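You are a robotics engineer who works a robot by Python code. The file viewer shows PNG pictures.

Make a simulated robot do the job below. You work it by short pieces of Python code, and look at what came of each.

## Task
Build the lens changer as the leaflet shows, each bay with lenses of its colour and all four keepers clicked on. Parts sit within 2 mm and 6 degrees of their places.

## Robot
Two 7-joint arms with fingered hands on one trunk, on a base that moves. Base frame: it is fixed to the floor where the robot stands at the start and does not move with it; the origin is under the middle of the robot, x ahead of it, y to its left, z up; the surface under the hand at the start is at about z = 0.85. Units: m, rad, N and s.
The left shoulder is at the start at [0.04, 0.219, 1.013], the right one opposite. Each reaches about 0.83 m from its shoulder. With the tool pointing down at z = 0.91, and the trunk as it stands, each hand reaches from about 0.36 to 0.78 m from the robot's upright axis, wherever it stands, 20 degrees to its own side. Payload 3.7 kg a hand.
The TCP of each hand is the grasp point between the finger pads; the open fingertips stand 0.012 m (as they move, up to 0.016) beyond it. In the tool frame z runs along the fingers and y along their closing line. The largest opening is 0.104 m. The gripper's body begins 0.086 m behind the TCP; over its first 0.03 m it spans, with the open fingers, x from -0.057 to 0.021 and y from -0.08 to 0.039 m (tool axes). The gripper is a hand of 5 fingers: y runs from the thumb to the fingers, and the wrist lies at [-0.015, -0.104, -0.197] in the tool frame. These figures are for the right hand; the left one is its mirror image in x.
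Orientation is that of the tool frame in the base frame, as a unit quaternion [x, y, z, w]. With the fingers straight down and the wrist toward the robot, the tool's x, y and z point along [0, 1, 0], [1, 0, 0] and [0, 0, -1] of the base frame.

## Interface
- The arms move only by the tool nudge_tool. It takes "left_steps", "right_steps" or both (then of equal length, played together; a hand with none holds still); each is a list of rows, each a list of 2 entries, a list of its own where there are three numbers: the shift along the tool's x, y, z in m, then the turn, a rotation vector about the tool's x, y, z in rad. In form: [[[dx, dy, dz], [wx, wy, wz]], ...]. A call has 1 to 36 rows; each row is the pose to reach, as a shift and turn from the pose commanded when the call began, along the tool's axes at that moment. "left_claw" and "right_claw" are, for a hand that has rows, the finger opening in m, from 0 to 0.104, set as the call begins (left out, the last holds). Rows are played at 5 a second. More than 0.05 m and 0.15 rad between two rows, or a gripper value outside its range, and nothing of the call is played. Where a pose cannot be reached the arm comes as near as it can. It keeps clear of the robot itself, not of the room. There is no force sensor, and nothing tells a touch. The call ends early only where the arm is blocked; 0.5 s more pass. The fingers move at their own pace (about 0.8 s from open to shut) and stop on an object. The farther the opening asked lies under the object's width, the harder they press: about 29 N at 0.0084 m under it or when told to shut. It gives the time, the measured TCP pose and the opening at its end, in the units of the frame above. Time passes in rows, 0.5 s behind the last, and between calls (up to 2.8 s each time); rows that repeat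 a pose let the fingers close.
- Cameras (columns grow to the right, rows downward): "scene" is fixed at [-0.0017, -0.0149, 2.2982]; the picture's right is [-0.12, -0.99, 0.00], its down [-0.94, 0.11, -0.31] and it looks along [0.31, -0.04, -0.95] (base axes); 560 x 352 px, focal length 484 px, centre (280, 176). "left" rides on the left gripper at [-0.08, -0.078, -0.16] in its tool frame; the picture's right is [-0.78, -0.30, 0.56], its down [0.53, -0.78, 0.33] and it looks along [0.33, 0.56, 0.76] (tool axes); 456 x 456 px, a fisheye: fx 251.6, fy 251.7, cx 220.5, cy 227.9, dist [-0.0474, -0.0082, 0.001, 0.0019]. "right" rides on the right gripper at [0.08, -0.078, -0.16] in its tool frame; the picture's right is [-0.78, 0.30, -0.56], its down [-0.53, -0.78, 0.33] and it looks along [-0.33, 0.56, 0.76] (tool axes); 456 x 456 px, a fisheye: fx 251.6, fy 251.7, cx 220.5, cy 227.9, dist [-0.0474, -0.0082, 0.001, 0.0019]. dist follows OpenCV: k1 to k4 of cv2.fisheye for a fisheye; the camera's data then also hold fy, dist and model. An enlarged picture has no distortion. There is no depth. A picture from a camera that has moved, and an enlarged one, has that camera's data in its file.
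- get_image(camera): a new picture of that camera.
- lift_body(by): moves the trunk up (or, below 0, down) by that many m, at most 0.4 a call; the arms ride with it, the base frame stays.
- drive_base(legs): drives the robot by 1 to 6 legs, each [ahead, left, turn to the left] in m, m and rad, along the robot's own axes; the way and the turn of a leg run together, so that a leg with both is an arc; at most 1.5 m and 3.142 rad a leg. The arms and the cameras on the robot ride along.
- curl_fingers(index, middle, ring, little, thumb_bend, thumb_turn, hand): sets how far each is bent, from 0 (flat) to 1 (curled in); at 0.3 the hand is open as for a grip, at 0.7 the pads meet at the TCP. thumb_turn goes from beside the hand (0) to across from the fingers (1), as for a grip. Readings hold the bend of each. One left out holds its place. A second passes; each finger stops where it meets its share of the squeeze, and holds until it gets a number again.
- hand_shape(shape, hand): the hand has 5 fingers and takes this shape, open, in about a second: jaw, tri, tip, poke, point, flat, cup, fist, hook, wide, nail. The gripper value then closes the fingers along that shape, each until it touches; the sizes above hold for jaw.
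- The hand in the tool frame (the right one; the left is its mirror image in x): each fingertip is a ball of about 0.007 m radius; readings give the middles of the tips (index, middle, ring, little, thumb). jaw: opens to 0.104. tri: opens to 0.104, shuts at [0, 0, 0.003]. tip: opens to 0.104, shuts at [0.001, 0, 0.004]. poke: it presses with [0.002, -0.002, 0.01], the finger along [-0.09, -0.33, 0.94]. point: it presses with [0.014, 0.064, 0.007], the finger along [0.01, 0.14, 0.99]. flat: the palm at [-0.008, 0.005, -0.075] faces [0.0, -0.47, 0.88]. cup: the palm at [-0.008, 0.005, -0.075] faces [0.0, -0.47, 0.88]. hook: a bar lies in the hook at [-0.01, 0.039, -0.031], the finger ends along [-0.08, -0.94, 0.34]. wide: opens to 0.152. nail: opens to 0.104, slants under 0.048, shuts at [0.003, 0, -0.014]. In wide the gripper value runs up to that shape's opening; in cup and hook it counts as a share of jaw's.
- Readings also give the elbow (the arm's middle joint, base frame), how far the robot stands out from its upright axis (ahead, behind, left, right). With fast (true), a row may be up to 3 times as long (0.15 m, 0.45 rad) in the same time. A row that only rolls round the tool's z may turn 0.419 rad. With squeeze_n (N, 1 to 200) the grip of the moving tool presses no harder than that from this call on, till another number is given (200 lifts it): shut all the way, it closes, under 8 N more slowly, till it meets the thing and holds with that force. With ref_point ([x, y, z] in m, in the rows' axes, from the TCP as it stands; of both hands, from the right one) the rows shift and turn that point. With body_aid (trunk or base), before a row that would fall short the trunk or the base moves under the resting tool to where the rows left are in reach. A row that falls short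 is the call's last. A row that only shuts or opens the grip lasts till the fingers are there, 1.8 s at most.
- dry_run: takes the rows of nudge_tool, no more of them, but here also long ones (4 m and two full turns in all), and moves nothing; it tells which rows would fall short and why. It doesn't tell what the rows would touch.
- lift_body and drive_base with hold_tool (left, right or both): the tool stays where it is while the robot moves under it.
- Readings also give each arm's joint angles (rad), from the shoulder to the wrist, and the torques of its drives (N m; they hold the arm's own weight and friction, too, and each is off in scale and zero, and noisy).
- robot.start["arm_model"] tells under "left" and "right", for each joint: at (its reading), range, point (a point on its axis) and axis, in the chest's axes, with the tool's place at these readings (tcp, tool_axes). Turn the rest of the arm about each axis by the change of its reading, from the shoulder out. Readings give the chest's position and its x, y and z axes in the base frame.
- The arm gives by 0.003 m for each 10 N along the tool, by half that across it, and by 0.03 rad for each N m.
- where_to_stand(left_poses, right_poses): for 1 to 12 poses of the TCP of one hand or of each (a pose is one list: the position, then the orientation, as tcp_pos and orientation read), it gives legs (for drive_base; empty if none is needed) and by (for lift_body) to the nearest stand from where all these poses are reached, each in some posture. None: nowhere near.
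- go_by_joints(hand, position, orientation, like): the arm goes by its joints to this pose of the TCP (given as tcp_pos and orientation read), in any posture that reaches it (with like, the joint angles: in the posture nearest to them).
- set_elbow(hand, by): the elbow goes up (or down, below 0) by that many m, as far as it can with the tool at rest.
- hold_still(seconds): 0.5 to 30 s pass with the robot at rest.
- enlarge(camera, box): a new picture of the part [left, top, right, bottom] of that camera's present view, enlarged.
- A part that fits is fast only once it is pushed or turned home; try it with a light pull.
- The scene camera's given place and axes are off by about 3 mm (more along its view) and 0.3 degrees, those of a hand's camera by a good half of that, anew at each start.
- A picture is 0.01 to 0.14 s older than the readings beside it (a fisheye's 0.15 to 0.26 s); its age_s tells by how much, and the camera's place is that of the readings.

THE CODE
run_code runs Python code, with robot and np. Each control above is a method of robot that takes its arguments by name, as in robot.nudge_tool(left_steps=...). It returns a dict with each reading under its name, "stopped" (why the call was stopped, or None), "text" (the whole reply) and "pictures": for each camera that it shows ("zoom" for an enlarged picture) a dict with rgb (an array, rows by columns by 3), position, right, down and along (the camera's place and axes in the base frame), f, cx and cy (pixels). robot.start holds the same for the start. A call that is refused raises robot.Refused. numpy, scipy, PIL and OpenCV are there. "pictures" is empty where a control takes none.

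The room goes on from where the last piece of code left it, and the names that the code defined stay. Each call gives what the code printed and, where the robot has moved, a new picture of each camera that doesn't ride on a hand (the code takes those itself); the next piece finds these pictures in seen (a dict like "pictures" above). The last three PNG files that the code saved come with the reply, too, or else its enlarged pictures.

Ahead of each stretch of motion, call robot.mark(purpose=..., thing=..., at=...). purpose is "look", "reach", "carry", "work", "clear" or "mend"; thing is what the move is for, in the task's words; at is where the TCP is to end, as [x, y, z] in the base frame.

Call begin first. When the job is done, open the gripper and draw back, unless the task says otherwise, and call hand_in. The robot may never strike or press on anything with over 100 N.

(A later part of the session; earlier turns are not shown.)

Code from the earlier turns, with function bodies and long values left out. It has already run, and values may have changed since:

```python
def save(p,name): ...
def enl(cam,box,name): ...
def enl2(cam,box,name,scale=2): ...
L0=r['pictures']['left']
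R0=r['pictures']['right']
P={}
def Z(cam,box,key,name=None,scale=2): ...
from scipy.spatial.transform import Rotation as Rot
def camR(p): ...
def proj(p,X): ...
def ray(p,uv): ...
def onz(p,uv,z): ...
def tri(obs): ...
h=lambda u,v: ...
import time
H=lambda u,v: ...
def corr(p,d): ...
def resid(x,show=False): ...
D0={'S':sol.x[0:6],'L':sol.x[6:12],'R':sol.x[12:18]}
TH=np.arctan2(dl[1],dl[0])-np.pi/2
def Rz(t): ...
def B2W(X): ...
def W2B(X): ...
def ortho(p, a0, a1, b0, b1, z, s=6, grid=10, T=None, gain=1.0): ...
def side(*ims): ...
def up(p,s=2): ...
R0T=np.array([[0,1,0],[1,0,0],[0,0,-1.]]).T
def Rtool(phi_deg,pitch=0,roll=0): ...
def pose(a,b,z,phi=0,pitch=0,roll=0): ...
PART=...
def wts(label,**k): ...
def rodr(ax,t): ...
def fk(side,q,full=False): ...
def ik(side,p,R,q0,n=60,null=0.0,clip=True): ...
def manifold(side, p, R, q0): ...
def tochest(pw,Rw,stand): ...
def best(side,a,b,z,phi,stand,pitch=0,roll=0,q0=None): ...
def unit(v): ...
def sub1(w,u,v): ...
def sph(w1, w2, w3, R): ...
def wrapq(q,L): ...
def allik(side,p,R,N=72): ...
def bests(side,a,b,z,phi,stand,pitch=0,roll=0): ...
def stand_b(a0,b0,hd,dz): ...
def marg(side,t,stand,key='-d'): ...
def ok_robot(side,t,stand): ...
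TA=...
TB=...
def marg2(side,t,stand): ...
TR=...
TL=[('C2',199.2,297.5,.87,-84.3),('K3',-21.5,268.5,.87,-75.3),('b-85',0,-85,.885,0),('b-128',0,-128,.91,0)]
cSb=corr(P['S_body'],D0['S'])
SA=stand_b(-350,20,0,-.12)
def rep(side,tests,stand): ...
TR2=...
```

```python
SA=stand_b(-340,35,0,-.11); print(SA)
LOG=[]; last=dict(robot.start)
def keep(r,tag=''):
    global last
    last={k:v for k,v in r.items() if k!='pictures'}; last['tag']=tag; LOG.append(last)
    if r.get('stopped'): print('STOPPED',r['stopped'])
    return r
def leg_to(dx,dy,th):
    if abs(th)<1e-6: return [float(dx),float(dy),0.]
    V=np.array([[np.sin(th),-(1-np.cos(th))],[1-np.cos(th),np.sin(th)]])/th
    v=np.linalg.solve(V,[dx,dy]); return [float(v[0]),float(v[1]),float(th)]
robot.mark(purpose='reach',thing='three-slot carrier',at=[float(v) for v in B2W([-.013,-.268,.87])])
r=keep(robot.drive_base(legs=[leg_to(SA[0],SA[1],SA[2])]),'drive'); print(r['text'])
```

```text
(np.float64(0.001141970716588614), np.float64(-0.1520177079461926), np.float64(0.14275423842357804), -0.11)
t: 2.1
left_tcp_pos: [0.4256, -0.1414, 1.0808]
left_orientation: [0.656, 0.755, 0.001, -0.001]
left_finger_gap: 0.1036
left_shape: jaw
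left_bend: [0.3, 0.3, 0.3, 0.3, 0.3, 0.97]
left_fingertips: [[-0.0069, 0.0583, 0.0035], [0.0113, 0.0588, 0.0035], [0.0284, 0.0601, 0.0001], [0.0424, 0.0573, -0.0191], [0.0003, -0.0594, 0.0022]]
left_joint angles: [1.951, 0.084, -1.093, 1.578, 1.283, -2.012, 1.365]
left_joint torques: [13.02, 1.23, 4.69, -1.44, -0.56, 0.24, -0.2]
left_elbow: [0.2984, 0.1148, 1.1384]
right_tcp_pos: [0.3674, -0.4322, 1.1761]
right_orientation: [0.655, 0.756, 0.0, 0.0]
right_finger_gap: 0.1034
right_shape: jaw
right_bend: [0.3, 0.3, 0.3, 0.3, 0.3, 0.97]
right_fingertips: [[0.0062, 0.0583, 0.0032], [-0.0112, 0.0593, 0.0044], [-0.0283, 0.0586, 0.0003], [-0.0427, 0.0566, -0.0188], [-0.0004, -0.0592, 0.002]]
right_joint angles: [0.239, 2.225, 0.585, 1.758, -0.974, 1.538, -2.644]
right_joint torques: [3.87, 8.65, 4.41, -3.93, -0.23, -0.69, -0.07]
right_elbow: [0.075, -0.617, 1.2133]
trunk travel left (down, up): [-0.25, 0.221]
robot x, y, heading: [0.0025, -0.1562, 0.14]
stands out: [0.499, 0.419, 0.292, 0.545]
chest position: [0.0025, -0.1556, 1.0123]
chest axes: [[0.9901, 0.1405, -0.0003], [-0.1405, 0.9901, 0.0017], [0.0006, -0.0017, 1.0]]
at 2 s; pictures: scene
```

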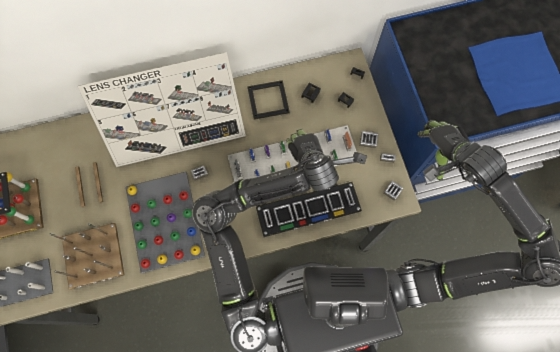

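```python
lib=r'''
import numpy as np, cv2
from PIL import Image, ImageDraw
from scipy.spatial.transform import Rotation as Rot
from scipy.optimize import least_squares
from scipy.ndimage import map_coordinates, gaussian_filter
def toB(p):
    q=dict(p); q['position']=W2B(p['position'])*1000; M=camR(p)@Rz(TH); q['right'],q['down'],q['along']=M; q['M']=M; return q
def cproj(p,X,d=None):
    M=p['M']; o=p['position']
    if d is not None: M=M@Rot.from_rotvec(np.array(d[3:])/1000).as_matrix().T; o=o+d[:3]
    c=(np.atleast_2d(X)-o)@M.T
    if p.get('model')=='fisheye':
        r=np.hypot(c[:,0],c[:,1]); th=np.arctan2(r,c[:,2]); k=p['dist']
        s=th*(1+k[0]*th**2+k[1]*th**4+k[2]*th**6+k[3]*th**8)/np.maximum(r,1e-12)
        return np.c_[p['f']*c[:,0]*s+p['cx'],p['fy']*c[:,1]*s+p['cy']]
    z=np.maximum(c[:,2],1e-3)
    return np.c_[p['f']*c[:,0]/z+p['cx'],p['f']*c[:,1]/z+p['cy']]
def applyd(p,d):
    q=dict(p); q['M']=p['M']@Rot.from_rotvec(np.array(d[3:])/1000).as_matrix().T; q['position']=p['position']+d[:3]; q['right'],q['down'],q['along']=q['M']; return q
class View:
    def __init__(s,cam,tag=''):
        s.cam=cam; s.tag=tag; s.full=toB(robot.get_image(camera=cam)['pictures'][cam]); s.tiles=[]; s.d=np.zeros(6); s.read=dict(last); s.bel={k:(v[0].copy(),v[1].copy()) for k,v in globals().get('bel',{}).items()}
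    def tile(s,X,pad=6,minw=0):
        uv=cproj(s.full,np.array(X,float),s.d); h,w=s.full['rgb'].shape[:2]
        lo=uv.min(0)-pad; hi=uv.max(0)+pad; c=(lo+hi)/2; sz=np.maximum(hi-lo,minw)
        if s.cam!='scene': sz[:]=sz.max()
        lo=np.clip(c-sz/2,0,[w-12,h-12]); hi=np.clip(c+sz/2,12,[w,h])
        p=toB(robot.enlarge(camera=s.cam,box=[int(lo[0]),int(lo[1]),int(np.ceil(hi[0])),int(np.ceil(hi[1]))])['pictures']['zoom']); s.tiles.append(p); return p
    def around(s,c,h,hz=None,**k):
        h=np.broadcast_to(h,(2,)); hz=h.min()/2 if hz is None else hz
        return s.tile([np.array(c)+[i*h[0],j*h[1],l*hz] for i in(-1,1) for j in(-1,1) for l in(-1,1)],pad=0,**k)
    def cam_(s,p=None): return applyd(s.full if p is None else p,s.d)
def lab(p):
    if 'lab' not in p:
        L=cv2.cvtColor(p['rgb'].astype(np.float32)/255,cv2.COLOR_RGB2Lab); p['lab']=gaussian_filter(L,(0.7,0.7,0))
    return p['lab']
def RE(v): return Rot.from_euler('ZYX',v,degrees=True).as_matrix()
# a box: (name, centre, half, R, mode) ; mode: 'sil','top','flat','occ', with letters for options
def box(name,c,h,R=None,mode='sil',o=None):
    R=np.eye(3) if R is None else R; c=np.array(c,float)
    if o is not None: c=np.array(o,float)+R@c
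    return (name,c,np.array(h,float),R,mode)
EDG=[]
for ax in range(3):
    i,j=[k for k in range(3) if k!=ax]
    for si in(-1,1):
        for sj in(-1,1): EDG.append((ax,i,si,j,sj))
def hidden(X,o,boxes,shrink=0.25):
    hid=np.zeros(len(X),bool)
    for n,c,h,R,m in boxes:
        if m.startswith('flat'): continue
        hh=h-shrink
        if (hh<=0).any(): continue
        P_=(X-c)@R; D=(o-X)@R; D=np.where(np.abs(D)<1e-9,1e-9,D)
        t1=(-hh-P_)/D; t2=(hh-P_)/D; tn=np.minimum(t1,t2).max(1); tf=np.maximum(t1,t2).min(1)
        hid|=(tn<tf)&(tf>0)&(tn<1)
    return hid
def samples(boxes,o,step=2.0,only=None,extra=[]):
    I=[];U=[];A=[]
    for bi,(n,c,h,R,m) in enumerate(boxes):
        if m=='occ' or (only is not None and not only(n)): continue
        oc=(o-c)@R
        for ax,i,si,j,sj in EDG:
            fi=si*oc[i]>h[i]; fj=sj*oc[j]>h[j]; top=(j==2 and sj==1); bot=(j==2 and sj==-1)
            if m.startswith('flat') or m.startswith('top'): ok=top
            elif m.startswith('all'): ok=fi or fj
            else: ok=(fi!=fj)
            if '!b' in m and bot: ok=False
            if '!t' in m and top: ok=False
            if '!v' in m and ax==2: ok=False
            if '!ia' in m and top and i==0 and si*((c@R)[0]-0)*0>1: ok=False
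            if not ok or h[ax]<1.5: continue
            k=max(2,int(2*(h[ax]-1)/step)+1)
            for t in np.linspace(-1,1,k)*(h[ax]-1.0)/h[ax]:
                u=np.zeros(3); u[ax]=t;u[i]=si;u[j]=sj; I.append(bi);U.append(u);A.append(ax)
    I=np.array(I,int);U=np.array(U).reshape(-1,3);A=np.array(A,int)
    if len(I)==0: return I,U,A
    X=pts_of(boxes,I,U); v=~hidden(X,o,list(boxes)+list(extra))
    return I[v],U[v],A[v]
def pts_of(boxes,I,U):
    Cc=np.array([b[1] for b in boxes]);Hh=np.array([b[2] for b in boxes]);Rr=np.array([b[3] for b in boxes])
    return Cc[I]+np.einsum('nij,nj->ni',Rr[I],Hh[I]*U)
def measure(p,d,boxes,rng,only=None,step=2.0,thr=2.5,extra=[],mask=None):
    o=p['position']+d[:3]; I,U,A=samples(boxes,o,step,only,extra)
    if len(I)==0: return None
    X=pts_of(boxes,I,U); Rr=np.array([b[3] for b in boxes]); T=Rr[I,:,A]
    uv=cproj(p,X,d); t=cproj(p,X+0.1*T,d)-uv; tl=np.linalg.norm(t,axis=1); t/=np.maximum(tl,1e-9)[:,None]; n=np.c_[-t[:,1],t[:,0]]
    vd=X-o; dist=np.linalg.norm(vd,axis=1); nd=np.cross(vd,T); nd/=np.linalg.norm(nd,axis=1)[:,None]
    sc=np.abs(((cproj(p,X+0.1*nd,d)-uv)*n).sum(1))*10  # px per mm
    h,w=p['rgb'].shape[:2]; r=np.maximum(rng*sc,2.0)
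    ok=(uv[:,0]>r+2)&(uv[:,0]<w-r-3)&(uv[:,1]>r+2)&(uv[:,1]<h-r-3)&(tl*10>0.25*sc)&((vd@p['M'][2])>0)
    if mask is not None: ok&=~mask(X,o)
    if not ok.any(): return None
    I,U,uv,n,t,sc,r=I[ok],U[ok],uv[ok],n[ok],t[ok],sc[ok],r[ok]
    K=int(min(40,np.ceil(r.max()*2))); s=np.linspace(-1,1,2*K+1)[None,:]*r[:,None]; L=lab(p)
    def prof(off):
        out=0
        for tt in(-1.5,0,1.5):
            q=uv[:,None,:]+n[:,None,:]*(s+off)[:,:,None]+t[:,None,:]*tt
            out=out+np.stack([map_coordinates(L[:,:,c],[q[...,1],q[...,0]],order=1,mode='nearest') for c in range(3)],-1)
        return out/3
    G=prof(0.75)-prof(-0.75)
    wl=np.array([0.25 if 'c' in boxes[i][4].split(':')[-1] and ':' in boxes[i][4] else 1.0 for i in I])
    g=np.sqrt((G[...,0]*wl[:,None])**2+G[...,1]**2+G[...,2]**2)
    pk=np.zeros_like(g,bool); pk[:,1:-1]=(g[:,1:-1]>=g[:,:-2])&(g[:,1:-1]>g[:,2:])
    sco=np.where(pk,g*np.exp(-0.5*(s/r[:,None]/0.8)**2),0); k=np.clip(sco.argmax(1),1,2*K-1); ii=np.arange(len(k))
    g0,g1,g2=g[ii,k-1],g[ii,k],g[ii,k+1]; ds=0.5*(g0-g2)/np.minimum(g0-2*g1+g2,-1e-6)
    off=s[ii,k]+np.clip(ds,-.5,.5)*r/K; good=(sco[ii,k]>0)&(g1>thr)
    return dict(p=p,I=I[good],U=U[good],uv=(uv+n*off[:,None])[good],n=n[good],sc=sc[good],w=np.clip(g1[good]/8,0.3,1),ntot=len(k))
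def fit(views,model,par,free={},freeview=None,rngs=(3,1.5,0.8),only=None,step=2.0,vprior=(4,8),extra=lambda v:[],prior=None,verbose=True,sig=0.25,mask=None):
    # free: name -> prior sigma ; model(par,view)->boxes
    fv=list(views) if freeview is None else list(freeview); keys=list(free); par0=dict(par)
    def unpack(x):
        q=dict(par); q.update(zip(keys,x[:len(keys)])); D={id(v):v.d for v in views}
        for i,v in enumerate(fv): D[id(v)]=x[len(keys)+6*i:len(keys)+6*i+6]
        return q,D
    for rng in rngs:
        obs=[]
        for v in views:
            bx=model(par,v)
            ms=[measure(p,v.d,bx,rng,only,step,extra=extra(v),mask=(None if mask is None else mask(v))) for p in v.tiles]; obs.append([m for m in ms if m is not None and len(m['I'])])
        sg=max(sig,rng/4)
        def edge_res(q,D):
            out=[]
            for v,ms in zip(views,obs):
                bx=model(q,v)
                for m in ms: out.append(((cproj(m['p'],pts_of(bx,m['I'],m['U']),D[id(v)])-m['uv'])*m['n']).sum(1)/m['sc'])
            return out
        W=np.concatenate([m['w'] for ms in obs for m in ms])
        def res(x):
            q,D=unpack(x); e=np.concatenate(edge_res(q,D))/sg
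            e=np.sign(e)*np.sqrt(np.log1p(e*e))*W*0.6
            pr=[(q[k]-par0[k])/free[k] for k in keys]
            for v in fv:
                d0=getattr(v,'d0',np.zeros(6)); vp=getattr(v,'vp',vprior); pr+=list((D[id(v)]-d0)/np.repeat(vp,3))
            if prior is not None: pr+=list(prior(q,D))
            return np.r_[e,pr]
        x0=np.r_[[par[k] for k in keys],np.concatenate([v.d for v in fv]) if fv else []]
        if len(x0):
            so=least_squares(res,x0,diff_step=None,max_nfev=25,method='lm' if len(res(x0))>len(x0) else 'trf',x_scale=1.0); x=so.x
        else: x=x0
        q,D=unpack(x); par.update({k:float(q[k]) for k in keys})
        for v in fv: v.d=np.array(D[id(v)])
    es=edge_res(par,{id(v):v.d for v in views}); k=0
    for v,ms in zip(views,obs):
        ee=[]
        for m in ms: m['e']=es[k]; k+=1; ee.append(m['e'])
        v.obs=ms; ee=np.concatenate(ee) if ee else np.zeros(0)
        if verbose: print(v.cam,v.tag,'n',len(ee),'of',sum(m['ntot'] for m in ms),'med|e| %.2f'%(np.median(np.abs(ee)) if len(ee) else 0),'in.4 %.2f'%(np.mean(np.abs(ee)<.4) if len(ee) else 0),'d',np.round(v.d,2))
    if len(x0):
        try: sd=np.sqrt(np.diag(np.linalg.inv(so.jac.T@so.jac)))
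        except Exception: sd=np.full(len(x),np.nan)
        if verbose and keys: print(' '.join('%s=%.2f(%.2f)'%(k,par[k],sd[i]) for i,k in enumerate(keys)))
    return par
def overlay(v,p,boxes,s=2,only=None,gain=1.0,dots=True,extra=[]):
    im=p['rgb'] if gain==1 else (255*(p['rgb']/255.)**(1/gain)).astype(np.uint8)
    im=cv2.resize(im,None,fx=s,fy=s,interpolation=cv2.INTER_CUBIC); im=Image.fromarray(im); d=ImageDraw.Draw(im)
    bx=[b if b[4].startswith(('flat','occ')) else b[:4]+(b[4] if not b[4].startswith('sil') else 'all'+b[4][3:],) for b in boxes]
    I,U,A=samples(bx,p['position']+v.d[:3],0.8,only,extra)
    if len(I):
        for u in (cproj(p,pts_of(bx,I,U),v.d)+.5)*s-.5:
            if -5<u[0]<im.width+5 and -5<u[1]<im.height+5: d.point([(u[0],u[1]),(u[0]+1,u[1])],fill=(255,0,255))
    return im
'''
open('lib.py','w').write(lib); exec(lib)
G=dict(zt=854.0,zb=867.0,fh=6.2,eh=18.3,fa=26.6,fw=4.0,b3=78.9,b1=29.7,b4=-24.8,b2=-84.9,w1=13.5,pitch=11.0,be=128.1,ew=8.1,ea=26.6,
 la0=-31.2,la1=-43.0,l3=79.0,l1=29.7,l4=-24.6,l2=-84.6,lw3=20,lw1=9,lw4=25.4,lw2=14.6,Ba=45.2,Bb=152.2,
 ra=175.2,rb=0.,ry=0.,zr=858.5,zl=894.5,lw=15.,lt=3.5,Ra=59.,Rb=197.,zp=908.6,pw=21.6,pt=3.5,pb=177.4,hh=10.,
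 ca=21.8,cb=8.7,ch=19.7,kh=22.8,ka=21.8,kb=8.7,kleg=6.,ktop=6.)
LENS={('f',125):'blue',('f',75):'purple',('f',25):'green',('f',-25):'yellow',('f',-75):'red',('f',-125):'blue',('n',125):'blue',('n',75):'green',('n',25):'yellow',('n',-25):'blue',('n',-75):'purple',('n',-125):'green'}
inrack=set(LENS); plates_inrack={1,-1}
def m_board(q):
    B=[box('board',[0,0,(q['zt']+q['zb'])/2],[q['Ba'],q['Bb'],(q['zb']-q['zt'])/2],mode='sil!b!v')]
    for n in (3,1,4,2):
        B.append(box('frame%d'%n,[0,q['b%d'%n],q['zb']+q['fh']/2],[q['fa'],q['w1']+(n-1)*q['pitch']/2,q['fh']/2],mode='sil!b!v'))
        B.append(box('label%d'%n,[(q['la0']+q['la1'])/2,q['l%d'%n],q['zb']+.1],[(q['la0']-q['la1'])/2,q['lw%d'%n],0.0],mode='flat'))
    for s in(1,-1): B.append(box('end%d'%s,[0,s*q['be'],q['zb']+q['eh']/2],[q['ea'],q['ew'],q['eh']/2],mode='sil!b!v'))
    return B
def m_rack(q,ls=None,pl=None):
    R=RE([q['ry'],0,0]); o=[q['ra'],q['rb'],0]
    B=[box('rack',[0,0,(q['zt']+q['zr'])/2],[q['Ra'],q['Rb'],(q['zr']-q['zt'])/2],R,'sil!b!v',o)]
    for (r_,b) in LENS:
        a=35 if r_=='f' else -35
        B.append(box('hold',[a,b,q['zr']+q['hh']/2],[18.8,7.2,q['hh']/2],R,'occ',o))
        if (r_,b) in (inrack if ls is None else ls): B.append(box('lens%s%d'%(r_,b),[a,b,(q['zr']+q['zl'])/2],[q['lw'],q['lt'],(q['zl']-q['zr'])/2],R,'sil!b:c',o))
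    for s in (1,-1):
        B.append(box('hold',[0,s*q['pb'],q['zr']+7],[25.5,7.2,7],R,'occ',o))
        if s in (plates_inrack if pl is None else pl): B.append(box('plate%d'%s,[0,s*q['pb'],(q['zr']+q['zp'])/2],[q['pw'],q['pt'],(q['zp']-q['zr'])/2],R,'sil!b',o))
    return B
def m_carrier(q,n,o,R,name=None):
    return [box(name or 'C%d'%n,[0,0,q['ch']/2],[q['ca'],q['cb']+(n-1)*q['pitch']/2,q['ch']/2],R,'sil',o)]
def m_keeper(q,n,o,R,name=None):
    hb=q['kb']+(n-1)*q['pitch']/2; nm=name or 'K%d'%n
    return [box(nm,[0,0,q['kh']-q['ktop']/2],[q['ka'],hb,q['ktop']/2],R,'sil',o)]+[box(nm+'leg',[s*(q['ka']-q['kleg']/2),0,q['kh']/2],[q['kleg']/2,hb,q['kh']/2],R,'sil!t',o) for s in(1,-1)]
for n,(a,b,f) in PART.items(): G[n+'a']=a*1.003;G[n+'b']=b*1.003;G[n+'f']=f
ontable=set(PART)
def m_loose(q,which=None):
    B=[]
    for n in sorted(ontable if which is None else which):
        B+=(m_carrier if n[0]=='C' else m_keeper)(q,int(n[1]),[q[n+'a'],q[n+'b'],q['zt']],RE([q[n+'f'],0,0]))
    return B
def m_start(q,v=None): return m_board(q)+m_rack(q,set(LENS),{1,-1})+m_loose(q,PART)
def d_from(D): return np.r_[Rz(TH).T@D[:3]*1000,Rz(TH).T@D[3:]*1000]
VS=View('scene','s1'); VS.d=d_from(D0['S']); VL=View('left','l1'); VR=View('right','r1')
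for v in (VL,VR):
    for c,h_ in [([0,85,870],70),([0,-85,870],70),([175,110,880],80),([175,-110,880],80),([130,-265,865],65),([360,-200,865],90)]:
        uv=cproj(v.full,np.array([c],float))[0]
        if np.hypot(*(uv-228))<215 and uv.min()>15 and uv.max()<440: v.around(c,h_,15)
VR.around([-13,-268,865],40)
for c,h_ in [([0,100,870],55),([0,0,870],55),([0,-100,870],55),([175,130,880],70),([175,0,880],70),([130,-265,865],65),([-13,-268,865],40),([199,297,865],40),([-21,268,865],40),([375,-116,865],45),([360,-250,865],75)]: VS.around(c,h_,15)
side(overlay(VL,VL.full,m_start(G),2)).save('a.png'); overlay(VR,VR.full,m_start(G),2).save('b.png')
print(len(VL.tiles),len(VR.tiles))
```

```text
6 5
at 2 s; pictures: a.png, b.png
```

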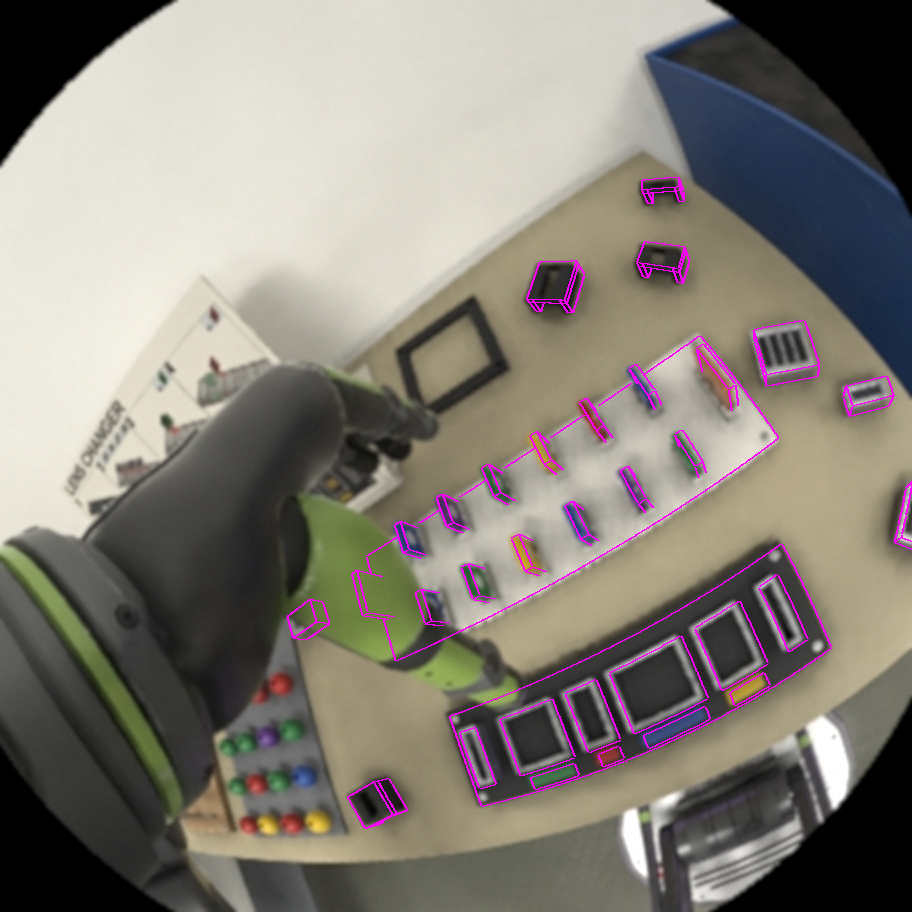

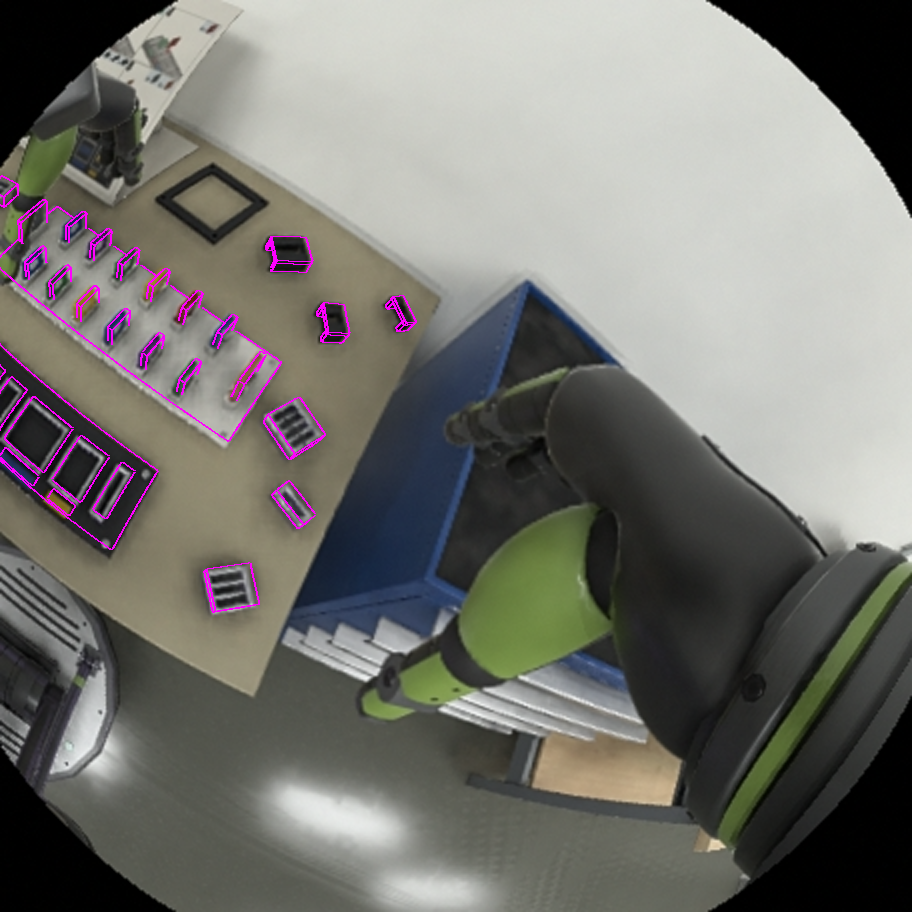

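```python
def mkview(cam,full,keys,D,tag):
    v=View.__new__(View); v.cam=cam; v.tag=tag; v.full=toB(full); v.tiles=[toB(P[k]) for k in keys]; v.d=d_from(D); v.read=dict(robot.start); return v
VL0=mkview('left',L0,['L_base','L_keep','L_rackL','L_rackR','L_k3'],D0['L'],'l0')
VR0=mkview('right',R0,['R_base','R_carr','R_keep','R_rackL','R_rackR','R_c4','R_c3','R_c1'],D0['R'],'r0')
VS.tiles+= [toB(P[k]) for k in ['S_baseL','S_baseR','S_rackR','S_keep']]
VL.d=VL0.d.copy(); VR.d=VR0.d.copy()
t0=time.time()
fit([VL,VR],m_start,G,rngs=(5,3,1.5),step=3)
views=[VS,VL0,VR0,VL,VR]
fit(views,m_start,G,free={**{k:3 for k in ['Ba','Bb','Ra','Rb','ra','rb']},**{n+s:2 for n in PART for s in 'abf'}},rngs=(2.5,1.5),step=4)
print(time.time()-t0)
```

```text
left l1 n 1983 of 2658 med|e| 0.36 in.4 0.55 d [-2.7  -1.12  1.89 -4.59 -1.71  0.31]
right r1 n 1238 of 1396 med|e| 0.33 in.4 0.59 d [ 5.25  1.82 -0.61 -6.39  2.31 -0.02]
scene s1 n 2319 of 2688 med|e| 0.16 in.4 0.81 d [-2.39 -0.3   2.07  5.1   1.64 -3.86]
left l0 n 1702 of 1847 med|e| 0.23 in.4 0.65 d [-2.92 -1.59  2.12  1.71 -2.15  2.11]
right r0 n 2006 of 2127 med|e| 0.21 in.4 0.78 d [ 1.98 -2.66 -2.23  1.15 -3.65  2.13]
left l1 n 1797 of 2060 med|e| 0.20 in.4 0.71 d [-3.07 -4.66  1.83  5.12 -2.93  0.15]
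right r1 n 1001 of 1084 med|e| 0.22 in.4 0.80 d [ 3.67 -0.64 -3.4  -0.1  -1.84 -0.35]
Ba=47.48(0.05) Bb=154.53(0.07) Ra=61.91(0.07) Rb=199.51(0.05) ra=174.49(0.05) rb=-0.24(0.05) C4a=168.53(0.09) C4b=-248.30(0.10) C4f=-25.15(0.19) C1a=93.26(0.10) C1b=-286.75(0.15) C1f=66.48(0.34) C3a=-13.06(0.09) C3b=-267.67(0.11) C3f=-51.39(0.24) C2a=199.56(0.22) C2b=298.07(0.23) C2f=-83.76(0.72) K3a=-21.44(0.13) K3b=268.96(0.19) K3f=-74.96(0.29) K4a=375.81(0.16) K4b=-116.23(0.10) K4f=44.81(0.13) K2a=320.65(0.13) K2b=-219.50(0.11) K2f=38.32(0.21) K1a=405.60(0.19) K1b=-287.36(0.15) K1f=50.39(0.29)
25.69680428504944
at 2 s; pictures: none, as the robot has not moved
```

```python
G.update(Ba=47.5,Bb=154.5,Ra=62,Rb=199.7)
dims=['Ba','Bb','Ra','Rb','ra','rb','ry','zb','fh','eh','fa','b3','b1','b4','b2','w1','pitch','be','ew','ea','la0','la1','l3','l1','l4','l2','lw3','lw1','lw4','lw2','zr','zl','lw','lt','zp','pw','pt','pb','ca','cb','ch','kh','ka','kb','kleg','ktop']
t0=time.time()
fit(views,m_start,G,free={**{k:1.5 for k in dims},**{n+s:2 for n in PART for s in 'abf'}},rngs=(1.5,1.0,0.8),step=4,prior=lambda q,D:[(q['la0']+q['la1']+74.2)/0.5,(q['b3']+q['w1']+q['pitch']+q['b2']-q['w1']-q['pitch']/2)/0.05])
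print(time.time()-t0)
bx=m_start(G)
overlay(VL,VL.tiles[1],bx).save('a.png'); overlay(VR0,VR0.tiles[4],bx).save('b.png'); overlay(VR0,VR0.tiles[1],bx).save('c.png')
```

```text
scene s1 n 2324 of 2684 med|e| 0.07 in.4 0.96 d [ 0.93  0.47  6.14  5.    4.27 -4.02]
left l0 n 1689 of 1833 med|e| 0.14 in.4 0.81 d [-2.95 -1.44  2.85  1.74 -2.23  2.19]
right r0 n 2005 of 2124 med|e| 0.10 in.4 0.91 d [ 2.89 -1.73 -0.84 -0.42 -1.69  1.67]
left l1 n 1814 of 2059 med|e| 0.12 in.4 0.86 d [-2.74 -4.25  2.67  4.01 -2.21  0.29]
right r1 n 1017 of 1075 med|e| 0.08 in.4 0.93 d [ 4.36 -1.7  -2.49  1.54 -0.6   0.22]
Ba=47.67(0.04) Bb=154.71(0.06) Ra=62.05(0.12) Rb=200.06(0.07) ra=175.05(0.05) rb=0.03(0.05) ry=0.00(0.01) zb=867.00(0.25) fh=7.49(0.20) eh=18.19(0.27) fa=26.78(0.04) b3=79.18(0.05) b1=30.20(0.06) b4=-24.41(0.06) b2=-84.60(0.05) w1=13.70(0.05) pitch=10.97(0.03) be=128.12(0.06) ew=7.99(0.07) ea=26.61(0.07) la0=-30.87(0.04) la1=-43.08(0.04) l3=79.10(0.09) l1=30.07(0.08) l4=-24.48(0.08) l2=-84.52(0.09) lw3=20.15(0.08) lw1=9.14(0.07) lw4=25.65(0.07) lw2=14.66(0.08) zr=858.09(0.19) zl=894.61(0.17) lw=14.77(0.04) lt=3.26(0.02) zp=908.85(0.19) pw=21.77(0.06) pt=3.40(0.03) pb=177.93(0.04) ca=21.73(0.05) cb=8.65(0.05) ch=20.73(0.19) kh=23.22(0.09) ka=21.86(0.02) kb=8.91(0.04) kleg=6.06(0.06) ktop=9.32(0.13) C4a=168.74(0.10) C4b=-248.28(0.09) C4f=-25.11(0.13) C1a=93.45(0.10) C1b=-286.76(0.13) C1f=66.57(0.23) C3a=-13.03(0.08) C3b=-267.84(0.11) C3f=-51.36(0.18) C2a=199.78(0.18) C2b=298.92(0.17) C2f=-83.88(0.49) K3a=-21.60(0.10) K3b=269.42(0.21) K3f=-74.81(0.22) K4a=376.19(0.15) K4b=-116.15(0.08) K4f=44.94(0.09) K2a=321.02(0.14) K2b=-219.54(0.10) K2f=38.48(0.14) K1a=405.94(0.18) K1b=-287.40(0.13) K1f=50.52(0.18)
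55.49753952026367
at 2 s; pictures: a.png, b.png, c.png
```

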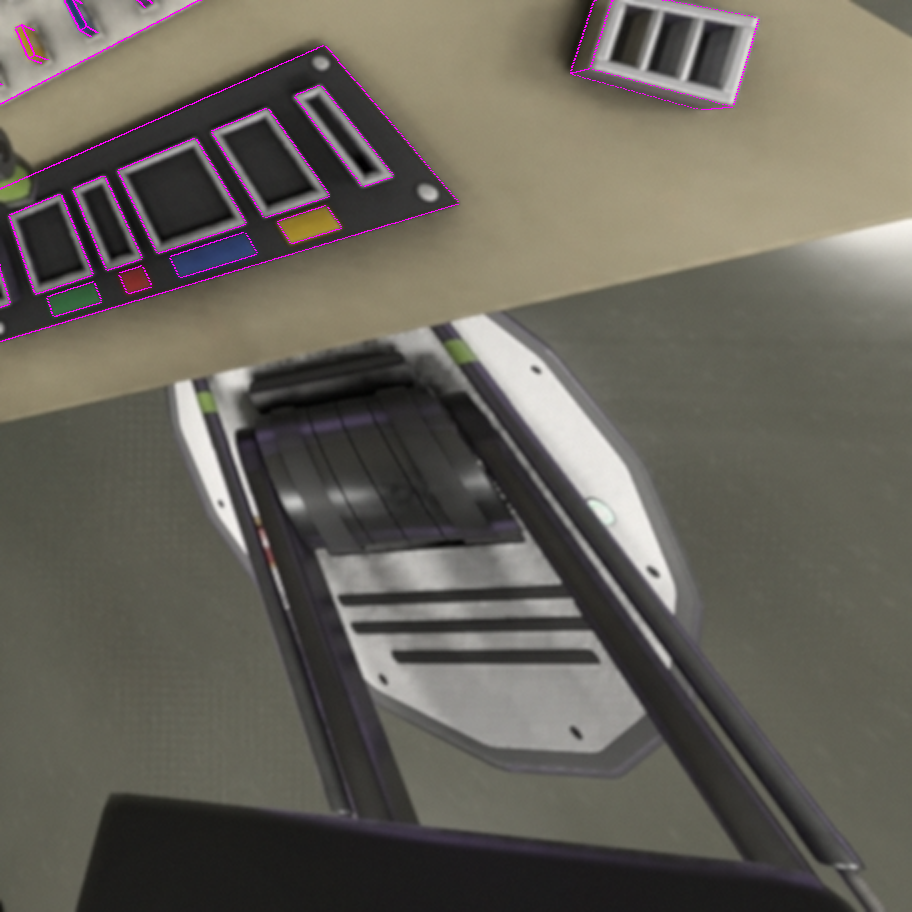

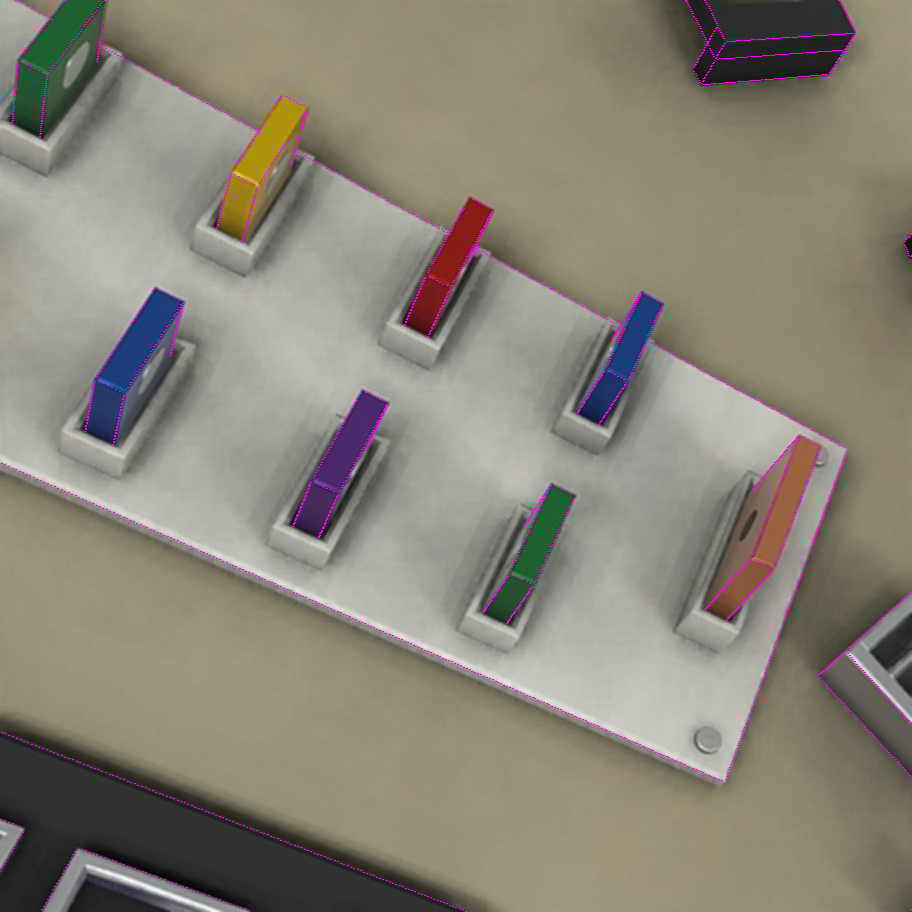

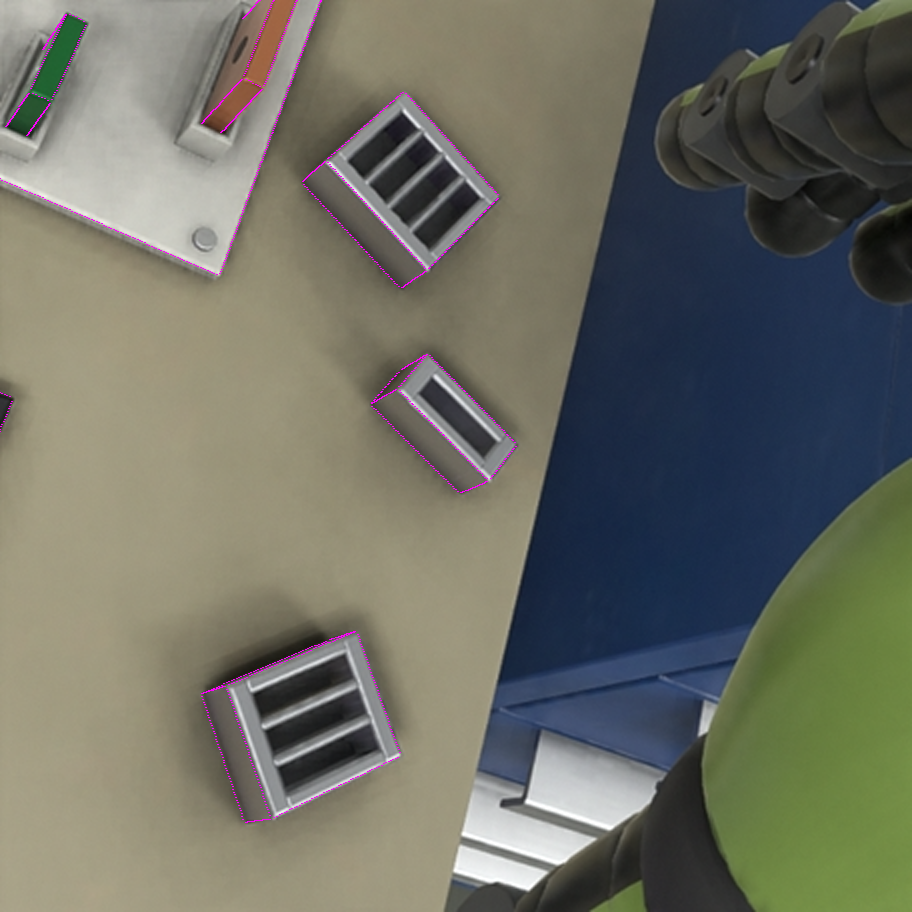

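```python
lib2=r'''
def rd_pose(r,side):
    return W2B(r[side+'_tcp_pos'])*1000, Rz(TH).T@Rot.from_quat(r[side+'_orientation']).as_matrix()
def RT(phi,pitch=0,roll=0): return Rz(np.radians(phi))@R0T@Rot.from_euler('xy',[pitch,roll],degrees=True).as_matrix()
def ang(R):
    return Rot.from_matrix(R@R0T.T).as_euler('ZYX',degrees=True).round(2)
def wpos(p): return [round(float(v),4) for v in B2W(np.array(p)/1000)]
def wquat(R): return [float(v) for v in Rot.from_matrix(Rz(TH)@R).as_quat()]
def vis_pose(v,side=None):
    side=side or v.cam; c=v.cam_(); t,M=HE[side]; R=c['M'].T@M; return c['position']-R@t,R
def cam_from_tool(side,p,R):
    t,M=HE[side]; return p+R@t, M@R.T
def seed_view(v,p,R):
    o,M=cam_from_tool(v.cam,p,R); v.d=np.r_[o-v.full['position'],Rot.from_matrix(M.T@v.full['M']).as_rotvec()*1000]; v.d0=v.d.copy()
def path(p0,R0,wps,vmax=42.,wmax=0.135,acc=14.,rad=30.,end_v=0.,rot_span=None,slow=None):
    """wps: list of (p,R or None). Polyline with rounded corners; orientation blends over rot_span (indices of waypoints)."""
    pts=[np.array(p0,float)]+[np.array(w,float) for w in wps[0]]; R1=wps[1]
    dense=[pts[0]]; idx=[0]
    for i in range(1,len(pts)):
        if i<len(pts)-1:
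            la=np.linalg.norm(pts[i]-pts[i-1]); lb=np.linalg.norm(pts[i+1]-pts[i]); rr=rad[i-1] if np.ndim(rad) else rad
            ra=min(rr,la*(0.5 if i>1 else 0.999)); rb=min(rr,lb*(0.5 if i<len(pts)-2 else 0.999))
            if np.ndim(rr)==0: pass
            A=pts[i]+(pts[i-1]-pts[i])*ra/max(la,1e-9); Bp=pts[i]+(pts[i+1]-pts[i])*rb/max(lb,1e-9)
            st=dense[-1]; dense+=[st+(A-st)*t for t in np.linspace(0,1,40)[1:]]
            dense+=[(1-t)**2*A+2*t*(1-t)*pts[i]+t*t*Bp for t in np.linspace(0,1,31)[1:]]; idx.append(len(dense)-16)
        else:
            st=dense[-1]; dense+=[st+(pts[i]-st)*t for t in np.linspace(0,1,40)[1:]]; idx.append(len(dense)-1)
    D=np.array(dense); s=np.r_[0,np.cumsum(np.linalg.norm(np.diff(D,axis=0),axis=1)+1e-6)]
    sa,sb=(0,s[-1]) if rot_span is None else (s[idx[rot_span[0]]],s[idx[rot_span[1]]])
    S=np.linspace(0,s[-1],600); Pd=np.c_[[np.interp(S,s,D[:,k]) for k in range(3)]].T
    u=np.clip((S-sa)/(sb-sa),0,1); u=0.5*u+0.5*(3*u*u-2*u**3)
    rv=Rot.from_matrix(R1@R0.T).as_rotvec(); th=np.linalg.norm(rv)
    ds=S[1]-S[0]; du=np.gradient(u,ds)*th
    v=np.minimum(vmax,wmax/np.maximum(du,1e-9))
    if slow is not None: v=np.minimum(v,slow(Pd,S))
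    T=np.gradient(Pd,ds,axis=0); kap=np.linalg.norm(np.gradient(T,ds,axis=0),axis=1); v=np.minimum(v,np.sqrt(acc*1.5/np.maximum(kap,1e-6)))
    v[0]=min(v[0],1.5); v[-1]=min(v[-1],max(end_v,1.0))
    for i in range(1,len(v)): v[i]=min(v[i],np.sqrt(v[i-1]**2+2*acc*ds))
    for i in range(len(v)-2,-1,-1): v[i]=min(v[i],np.sqrt(v[i+1]**2+2*acc*0.7*ds))
    t=np.r_[0,np.cumsum(ds/(0.5*(v[1:]+v[:-1])))]; n=max(1,int(np.ceil(t[-1])))
    tt=np.arange(1,n+1)*t[-1]/n
    return [(np.array([np.interp(x,t,Pd[:,k]) for k in range(3)]),Rot.from_rotvec(rv*np.interp(x,t,u)).as_matrix()@R0) for x in tt]
def rows_of(side,poses):
    p0,R0=bel[side]
    return [[[float(x) for x in R0.T@(p-p0)/1000],[float(x) for x in Rot.from_matrix(R0.T@R).as_rotvec()]] for p,R in poses]
def plan(side,pts,R=None,wait=0,**k):
    p0,R0=bel[side]; return [(p0,R0)]*wait+path(p0,R0,(pts,R0 if R is None else R),**k)
def dry(**pl):
    r=robot.dry_run(**{s+'_steps':rows_of(s,v) for s,v in pl.items()}); print('dry:',r['text']); return r
def show(r,sides):
    for s in sides:
        p,R=rd_pose(r,s); print(s,'t',r['t'],'read',p.round(1),ang(R),'bel',bel[s][0].round(1),ang(bel[s][1]),'gap',r[s+'_finger_gap'],'q',np.round(r[s+'_joint angles'],2),'elb',(W2B(r[s+'_elbow'])*1000).round(0),'chz',r['chest position'][2])
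def run(claw={},tag='',squeeze=None,**pl):
    n=max(len(v) for v in pl.values()); pl={s:v+[v[-1]]*(n-len(v)) for s,v in pl.items()}
    first=True
    for i in range(0,n,36):
        kw={s+'_steps':rows_of(s,v[i:i+36]) for s,v in pl.items()}
        if first:
            kw.update({s+'_claw':c/1000 for s,c in claw.items()})
            if squeeze: kw['squeeze_n']=squeeze
        first=False
        r=keep(robot.nudge_tool(**kw),tag)
        for s,v in pl.items(): bel[s]=(v[i:i+36][-1][0].copy(),v[i:i+36][-1][1].copy())
        extra=[l for l in r['text'].split('\n') if not l.startswith(('t:','left_','right_','trunk travel','robot x','stands out','chest '))]
        if extra: print('NOTE',extra)
        if r.get('stopped'): break
    show(r,pl); return r
def mark(purpose,thing,p): robot.mark(purpose=purpose,thing=thing,at=wpos(p))
'''
open('lib2.py','w').write(lib2); exec(lib2)
def orth(M): u,s,vt=np.linalg.svd(M); return u@vt
HE={'left':(np.array([-80,-78,-160.]),orth(np.array([[-.78,-.30,.56],[.53,-.78,.33],[.33,.56,.76]]))),'right':(np.array([80,-78,-160.]),orth(np.array([[-.78,.30,-.56],[-.53,-.78,.33],[-.33,.56,.76]])))}
for v in (VL0,VL,VR0,VR):
    p,R=rd_pose(v.read,v.cam)
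    print(v.tag,'reported mount',(R.T@(v.full['position']-p)).round(1),(v.full['M']@R).round(4).tolist())
    c=v.cam_(); print('   fitted mount',(R.T@(c['position']-p)).round(1),Rot.from_matrix((c['M']@R).T@HE[v.cam][1]).as_rotvec().round(4))
bel={s:rd_pose(last,s) for s in ('left','right')}
def chest_of(r): return np.array(r['chest position']),orth(np.array(r['chest axes']).T)
def fkB(side,q,r=None,full=False):
    cp,cR=chest_of(r or last); p,R,pts,_=fk(side,np.array(q),True)
    o=(W2B(cp+cR@p)*1000,Rz(TH).T@cR@R)
    return o+(W2B(cp+pts@cR.T)*1000,) if full else o
def ikall(side,p,R,r=None,dz=0):
    cp,cR=chest_of(r or last); return allik(side,cR.T@(B2W(np.array(p)/1000)-cp-[0,0,dz]),cR.T@Rz(TH)@R)
for s in bel: print(s,bel[s][0],ang(bel[s][1]),fkB(s,last[s+'_joint angles'])[0])
for n in ['C4','C3']:
    tgt=np.array([G[n+'a'],G[n+'b'],930+110]); o=[x for x in ikall('right',tgt,RT(G[n+'f'])) if x[1][5]<0 and x[1][1]<1.57]; m,qt,E=max(o,key=lambda x:x[0]); print(n,m,qt)
    q0=np.array(last['right_joint angles'])
    for t in np.linspace(0,1,9):
        p,R,pts=fkB('right',q0+(qt-q0)*t,full=True); print('  ',p.round(0),'z',R[:,2].round(2),'E',pts[3].round(0),'W',pts[5].round(0),'cam',(p+R@HE['right'][0]).round(0))
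```

```text
l0 reported mount [ -78.4  -77.5 -161.4] [[-0.7766, -0.2945, 0.557], [0.534, -0.7767, 0.334], [0.3343, 0.5568, 0.7604]]
   fitted mount [ -80.2  -80.2 -164.3] [-0.0038  0.003  -0.0031]
l1 reported mount [ -78.7  -75.9 -161.4] [[-0.7777, -0.2945, 0.5554], [0.5323, -0.7784, 0.3327], [0.3343, 0.5544, 0.7621]]
   fitted mount [ -83.   -78.6 -164.1] [-0.0016  0.0038 -0.0029]
r0 reported mount [  82.9  -77.7 -159. ] [[-0.7764, 0.296, -0.5564], [-0.5343, -0.7773, 0.332], [-0.3342, 0.5551, 0.7617]]
   fitted mount [  81.6  -74.6 -158.2] [-0.0012 -0.0013 -0.0011]
r1 reported mount [  79.5  -77.6 -159.6] [[-0.7772, 0.2958, -0.5554], [-0.5338, -0.7773, 0.3329], [-0.3333, 0.5552, 0.762]]
   fitted mount [  77.8  -73.2 -157.1] [-0.0003  0.0018  0.0005]
left [  81.651   -14.8779 1080.8   ] [-0.15 -0.01  0.16] [  82.7564  -12.1868 1081.7325]
right [ -17.3291 -294.4397 1176.1   ] [0.01 0.   0.  ] [ -16.3123 -291.3115 1176.6619]
C4 0.4946596625028803 [ 2.4164  0.84   -1.9868  1.705   1.5306 -1.5125  1.1973]
   [ -16. -291. 1177.] z [ 0. -0. -1.] E [-332. -431. 1213.] W [-121. -306. 1374.] cam [ -94. -211. 1336.]
   [   4. -264. 1231.] z [ 0.19  0.78 -0.59] E [-358. -465. 1154.] W [-137. -401. 1338.] cam [ -89. -324. 1392.]
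   [  21. -304. 1324.] z [0.24 0.91 0.32] E [-353. -489. 1094.] W [-129. -465. 1282.] cam [ -70. -471. 1369.]
   [  60. -400. 1367.] z [0.3  0.29 0.91] E [-322. -501. 1046.] W [ -92. -488. 1228.] cam [ -12. -548. 1262.]
   [ 143. -463. 1327.] z [ 0.57 -0.38  0.72] E [-273. -503. 1022.] W [ -37. -469. 1193.] cam [  57. -499. 1155.]
   [ 233. -433. 1239.] z [ 0.86 -0.51  0.07] E [-218. -493. 1026.] W [  17. -416. 1185.] cam [  89. -377. 1120.]
   [ 272. -340. 1147.] z [ 0.78 -0.26 -0.57] E [-171. -473. 1058.] W [  54. -345. 1197.] cam [  93. -261. 1147.]
   [ 242. -263. 1075.] z [ 0.39 -0.05 -0.92] E [-144. -445. 1112.] W [  69. -273. 1216.] cam [ 106. -179. 1186.]
   [ 169. -248. 1040.] z [-0.  0. -1.] E [-145. -411. 1176.] W [  68. -218. 1237.] cam [ 132. -143. 1200.]
C3 0.0778732058905156 [ 2.8209  1.0119 -2.0773  2.2213  1.7782 -1.9293  1.834 ]
   [ -16. -291. 1177.] z [ 0. -0. -1.] E [-332. -431. 1213.] W [-121. -306. 1374.] cam [ -94. -211. 1336.]
   [  -9. -241. 1239.] z [ 0.2   0.81 -0.55] E [-368. -462. 1156.] W [-151. -382. 1338.] cam [-103. -308. 1396.]
   [ -13. -266. 1347.] z [0.21 0.88 0.43] E [-371. -485. 1096.] W [-156. -429. 1288.] cam [ -95. -442. 1373.]
   [   7. -356. 1397.] z [0.29 0.16 0.95] E [-345. -499. 1049.] W [-135. -438. 1245.] cam [ -46. -491. 1266.]
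   [  78. -403. 1356.] z [ 0.67 -0.43  0.61] E [-302. -504. 1028.] W [-102. -412. 1222.] cam [  -5. -410. 1179.]
   [ 144. -353. 1266.] z [ 0.93 -0.34 -0.11] E [-255. -500. 1036.] W [ -75. -360. 1221.] cam [ -14. -288. 1173.]
   [ 147. -266. 1165.] z [ 0.72 -0.02 -0.69] E [-221. -488. 1072.] W [ -65. -295. 1230.] cam [ -30. -198. 1209.]
   [  86. -230. 1079.] z [ 0.29  0.09 -0.95] E [-211. -470. 1126.] W [ -73. -236. 1237.] cam [ -17. -148. 1224.]
   [ -13. -268. 1040.] z [-0.  0. -1.] E [-234. -446. 1183.] W [ -90. -196. 1237.] cam [   1. -157. 1200.]
at 2 s; pictures: none, as the robot has not moved
```

```python
for s,v in (('left',VL),('right',VR)):
    bel[s]=(vis_pose(v)[0],RT(np.degrees(0.1405-TH)))
    print(s,bel[s][0],ang(vis_pose(v)[1]))
pl=plan('left',[[G['C2a'],G['C2b'],1040]],RT(G['C2f'])); print(len(pl)); r=dry(left=pl)
pl2=pl+[(np.array([G['C2a'],G['C2b'],z]),RT(G['C2f'])) for z in (1010,980)]; r=dry(left=pl2); print({k:v for k,v in r.items() if k not in('text','pictures')})
```

```text
left [  81.0722  -17.023  1085.3534] [ 0.01 -0.11  0.38]
right [ -12.5433 -296.4397 1173.0842] [-0.02 -0.01  0.1 ]
15
dry: every row is in reach
left fingertips at the last pose, as now bent (base frame): [[0.506, 0.131, 1.034], [0.523, 0.134, 1.033], [0.54, 0.137, 1.037], [0.554, 0.144, 1.056], [0.483, 0.246, 1.035]]
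dry: every row is in reach
left fingertips at the last pose, as now bent (base frame): [[0.506, 0.131, 0.974], [0.523, 0.134, 0.973], [0.54, 0.138, 0.977], [0.554, 0.144, 0.996], [0.483, 0.246, 0.975]]
{'stopped': None, 'every row is in reach': '', 'left fingertips at the last pose, as now bent (base frame)': [[0.506, 0.131, 0.974], [0.523, 0.134, 0.973], [0.54, 0.138, 0.977], [0.554, 0.144, 0.996], [0.483, 0.246, 0.975]]}
at 2 s; pictures: scene
```

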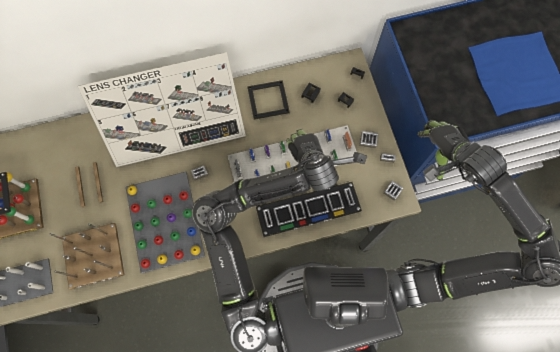

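```python
mark('reach','two-slot carrier',[G['C2a'],G['C2b'],872])
r=keep(robot.hand_shape(shape='tri',hand='left'),'shape'); print(r['left_fingertips'],r['left_bend'])
r=run(left=pl,claw={'left':64},tag='L over C2'); print(r['left_fingertips'])
mark('reach','four-slot carrier',[G['C4a'],G['C4b'],872])
tgt=np.array([G['C4a'],G['C4b'],1040.]); o=[x for x in ikall('right',tgt,RT(G['C4f'])) if x[1][5]<0 and x[1][1]<1.57]; m,qt,E=max(o,key=lambda x:x[0]); print(qt)
try:
    r=keep(robot.go_by_joints(hand='right',position=wpos(tgt),orientation=wquat(RT(G['C4f'])),like=[float(x) for x in qt]),'gbj')
    bel['right']=(tgt,RT(G['C4f'])); print(r['text'])
except robot.Refused as e: print('refused',e)
```

```text
[[-0.0097, 0.0575, 0.0029], [0.0087, 0.06, 0.0042], [0.0258, -0.007, -0.05], [0.0366, -0.0094, -0.0547], [0.0003, -0.0594, 0.0022]] [0.31, 0.3, 0.92, 0.92, 0.3, 0.97]
NOTE ["left joints allow a turn about the tool's z of: [0.175, -3.316]"]
left t 7.0 read [ 198.7  302.3 1036.9] [-83.47   0.13  -0.1 ] bel [ 199.8  298.9 1040. ] [-83.88   0.     0.  ] gap 0.0648 q [ 1.74  0.63 -0.95  0.87  1.83 -1.92 -0.98] elb [ -44.  424. 1069.] chz 1.0134
[[-0.0093, 0.0393, 0.0039], [0.009, 0.0394, 0.0037], [0.0249, -0.0073, -0.0542], [0.037, -0.0084, -0.0619], [-0.0001, -0.04, 0.0035]]
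[ 2.4172  0.846  -1.9887  1.7114  1.5291 -1.5104  1.1989]
t: 12.8
left_tcp_pos: [0.4964, 0.1891, 1.0371]
left_orientation: [0.992, 0.128, -0.001, 0.0]
left_finger_gap: 0.0648
left_shape: tri
left_bend: [0.45, 0.45, 0.95, 0.96, 0.45, 0.99]
left_fingertips: [[-0.0093, 0.0393, 0.0039], [0.009, 0.0394, 0.0037], [0.0249, -0.0073, -0.0542], [0.037, -0.0084, -0.0619], [-0.0001, -0.04, 0.0035]]
left_joint angles: [1.754, 0.639, -0.981, 0.869, 1.857, -1.913, -0.983]
left_joint torques: [16.05, -1.88, 3.49, 1.73, 0.73, 0.42, -0.19]
left_elbow: [0.2406, 0.2776, 1.0701]
right_tcp_pos: [0.5447, -0.36, 1.04]
right_orientation: [0.803, 0.596, -0.001, -0.001]
right_finger_gap: 0.1037
right_shape: jaw
right_bend: [0.3, 0.3, 0.3, 0.3, 0.3, 0.97]
right_fingertips: [[0.0062, 0.0583, 0.0032], [-0.0112, 0.0593, 0.0044], [-0.0283, 0.0586, 0.0003], [-0.0427, 0.0566, -0.0188], [-0.0004, -0.0592, 0.002]]
right_joint angles: [2.361, 0.853, -1.902, 1.705, 1.499, -1.56, 1.196]
right_joint torques: [13.3, -4.53, 6.25, -2.53, -0.56, 0.28, -0.13]
right_elbow: [0.2606, -0.5681, 1.166]
trunk travel left (down, up): [-0.25, 0.221]
robot x, y, heading: [0.0025, -0.1562, 0.14]
stands out: [0.604, 0.419, 0.47, 0.52]
chest position: [0.0031, -0.1546, 1.013]
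chest axes: [[0.9901, 0.1405, -0.0019], [-0.1405, 0.9901, 0.0], [0.0019, 0.0003, 1.0]]
at 13 s; pictures: scene
```

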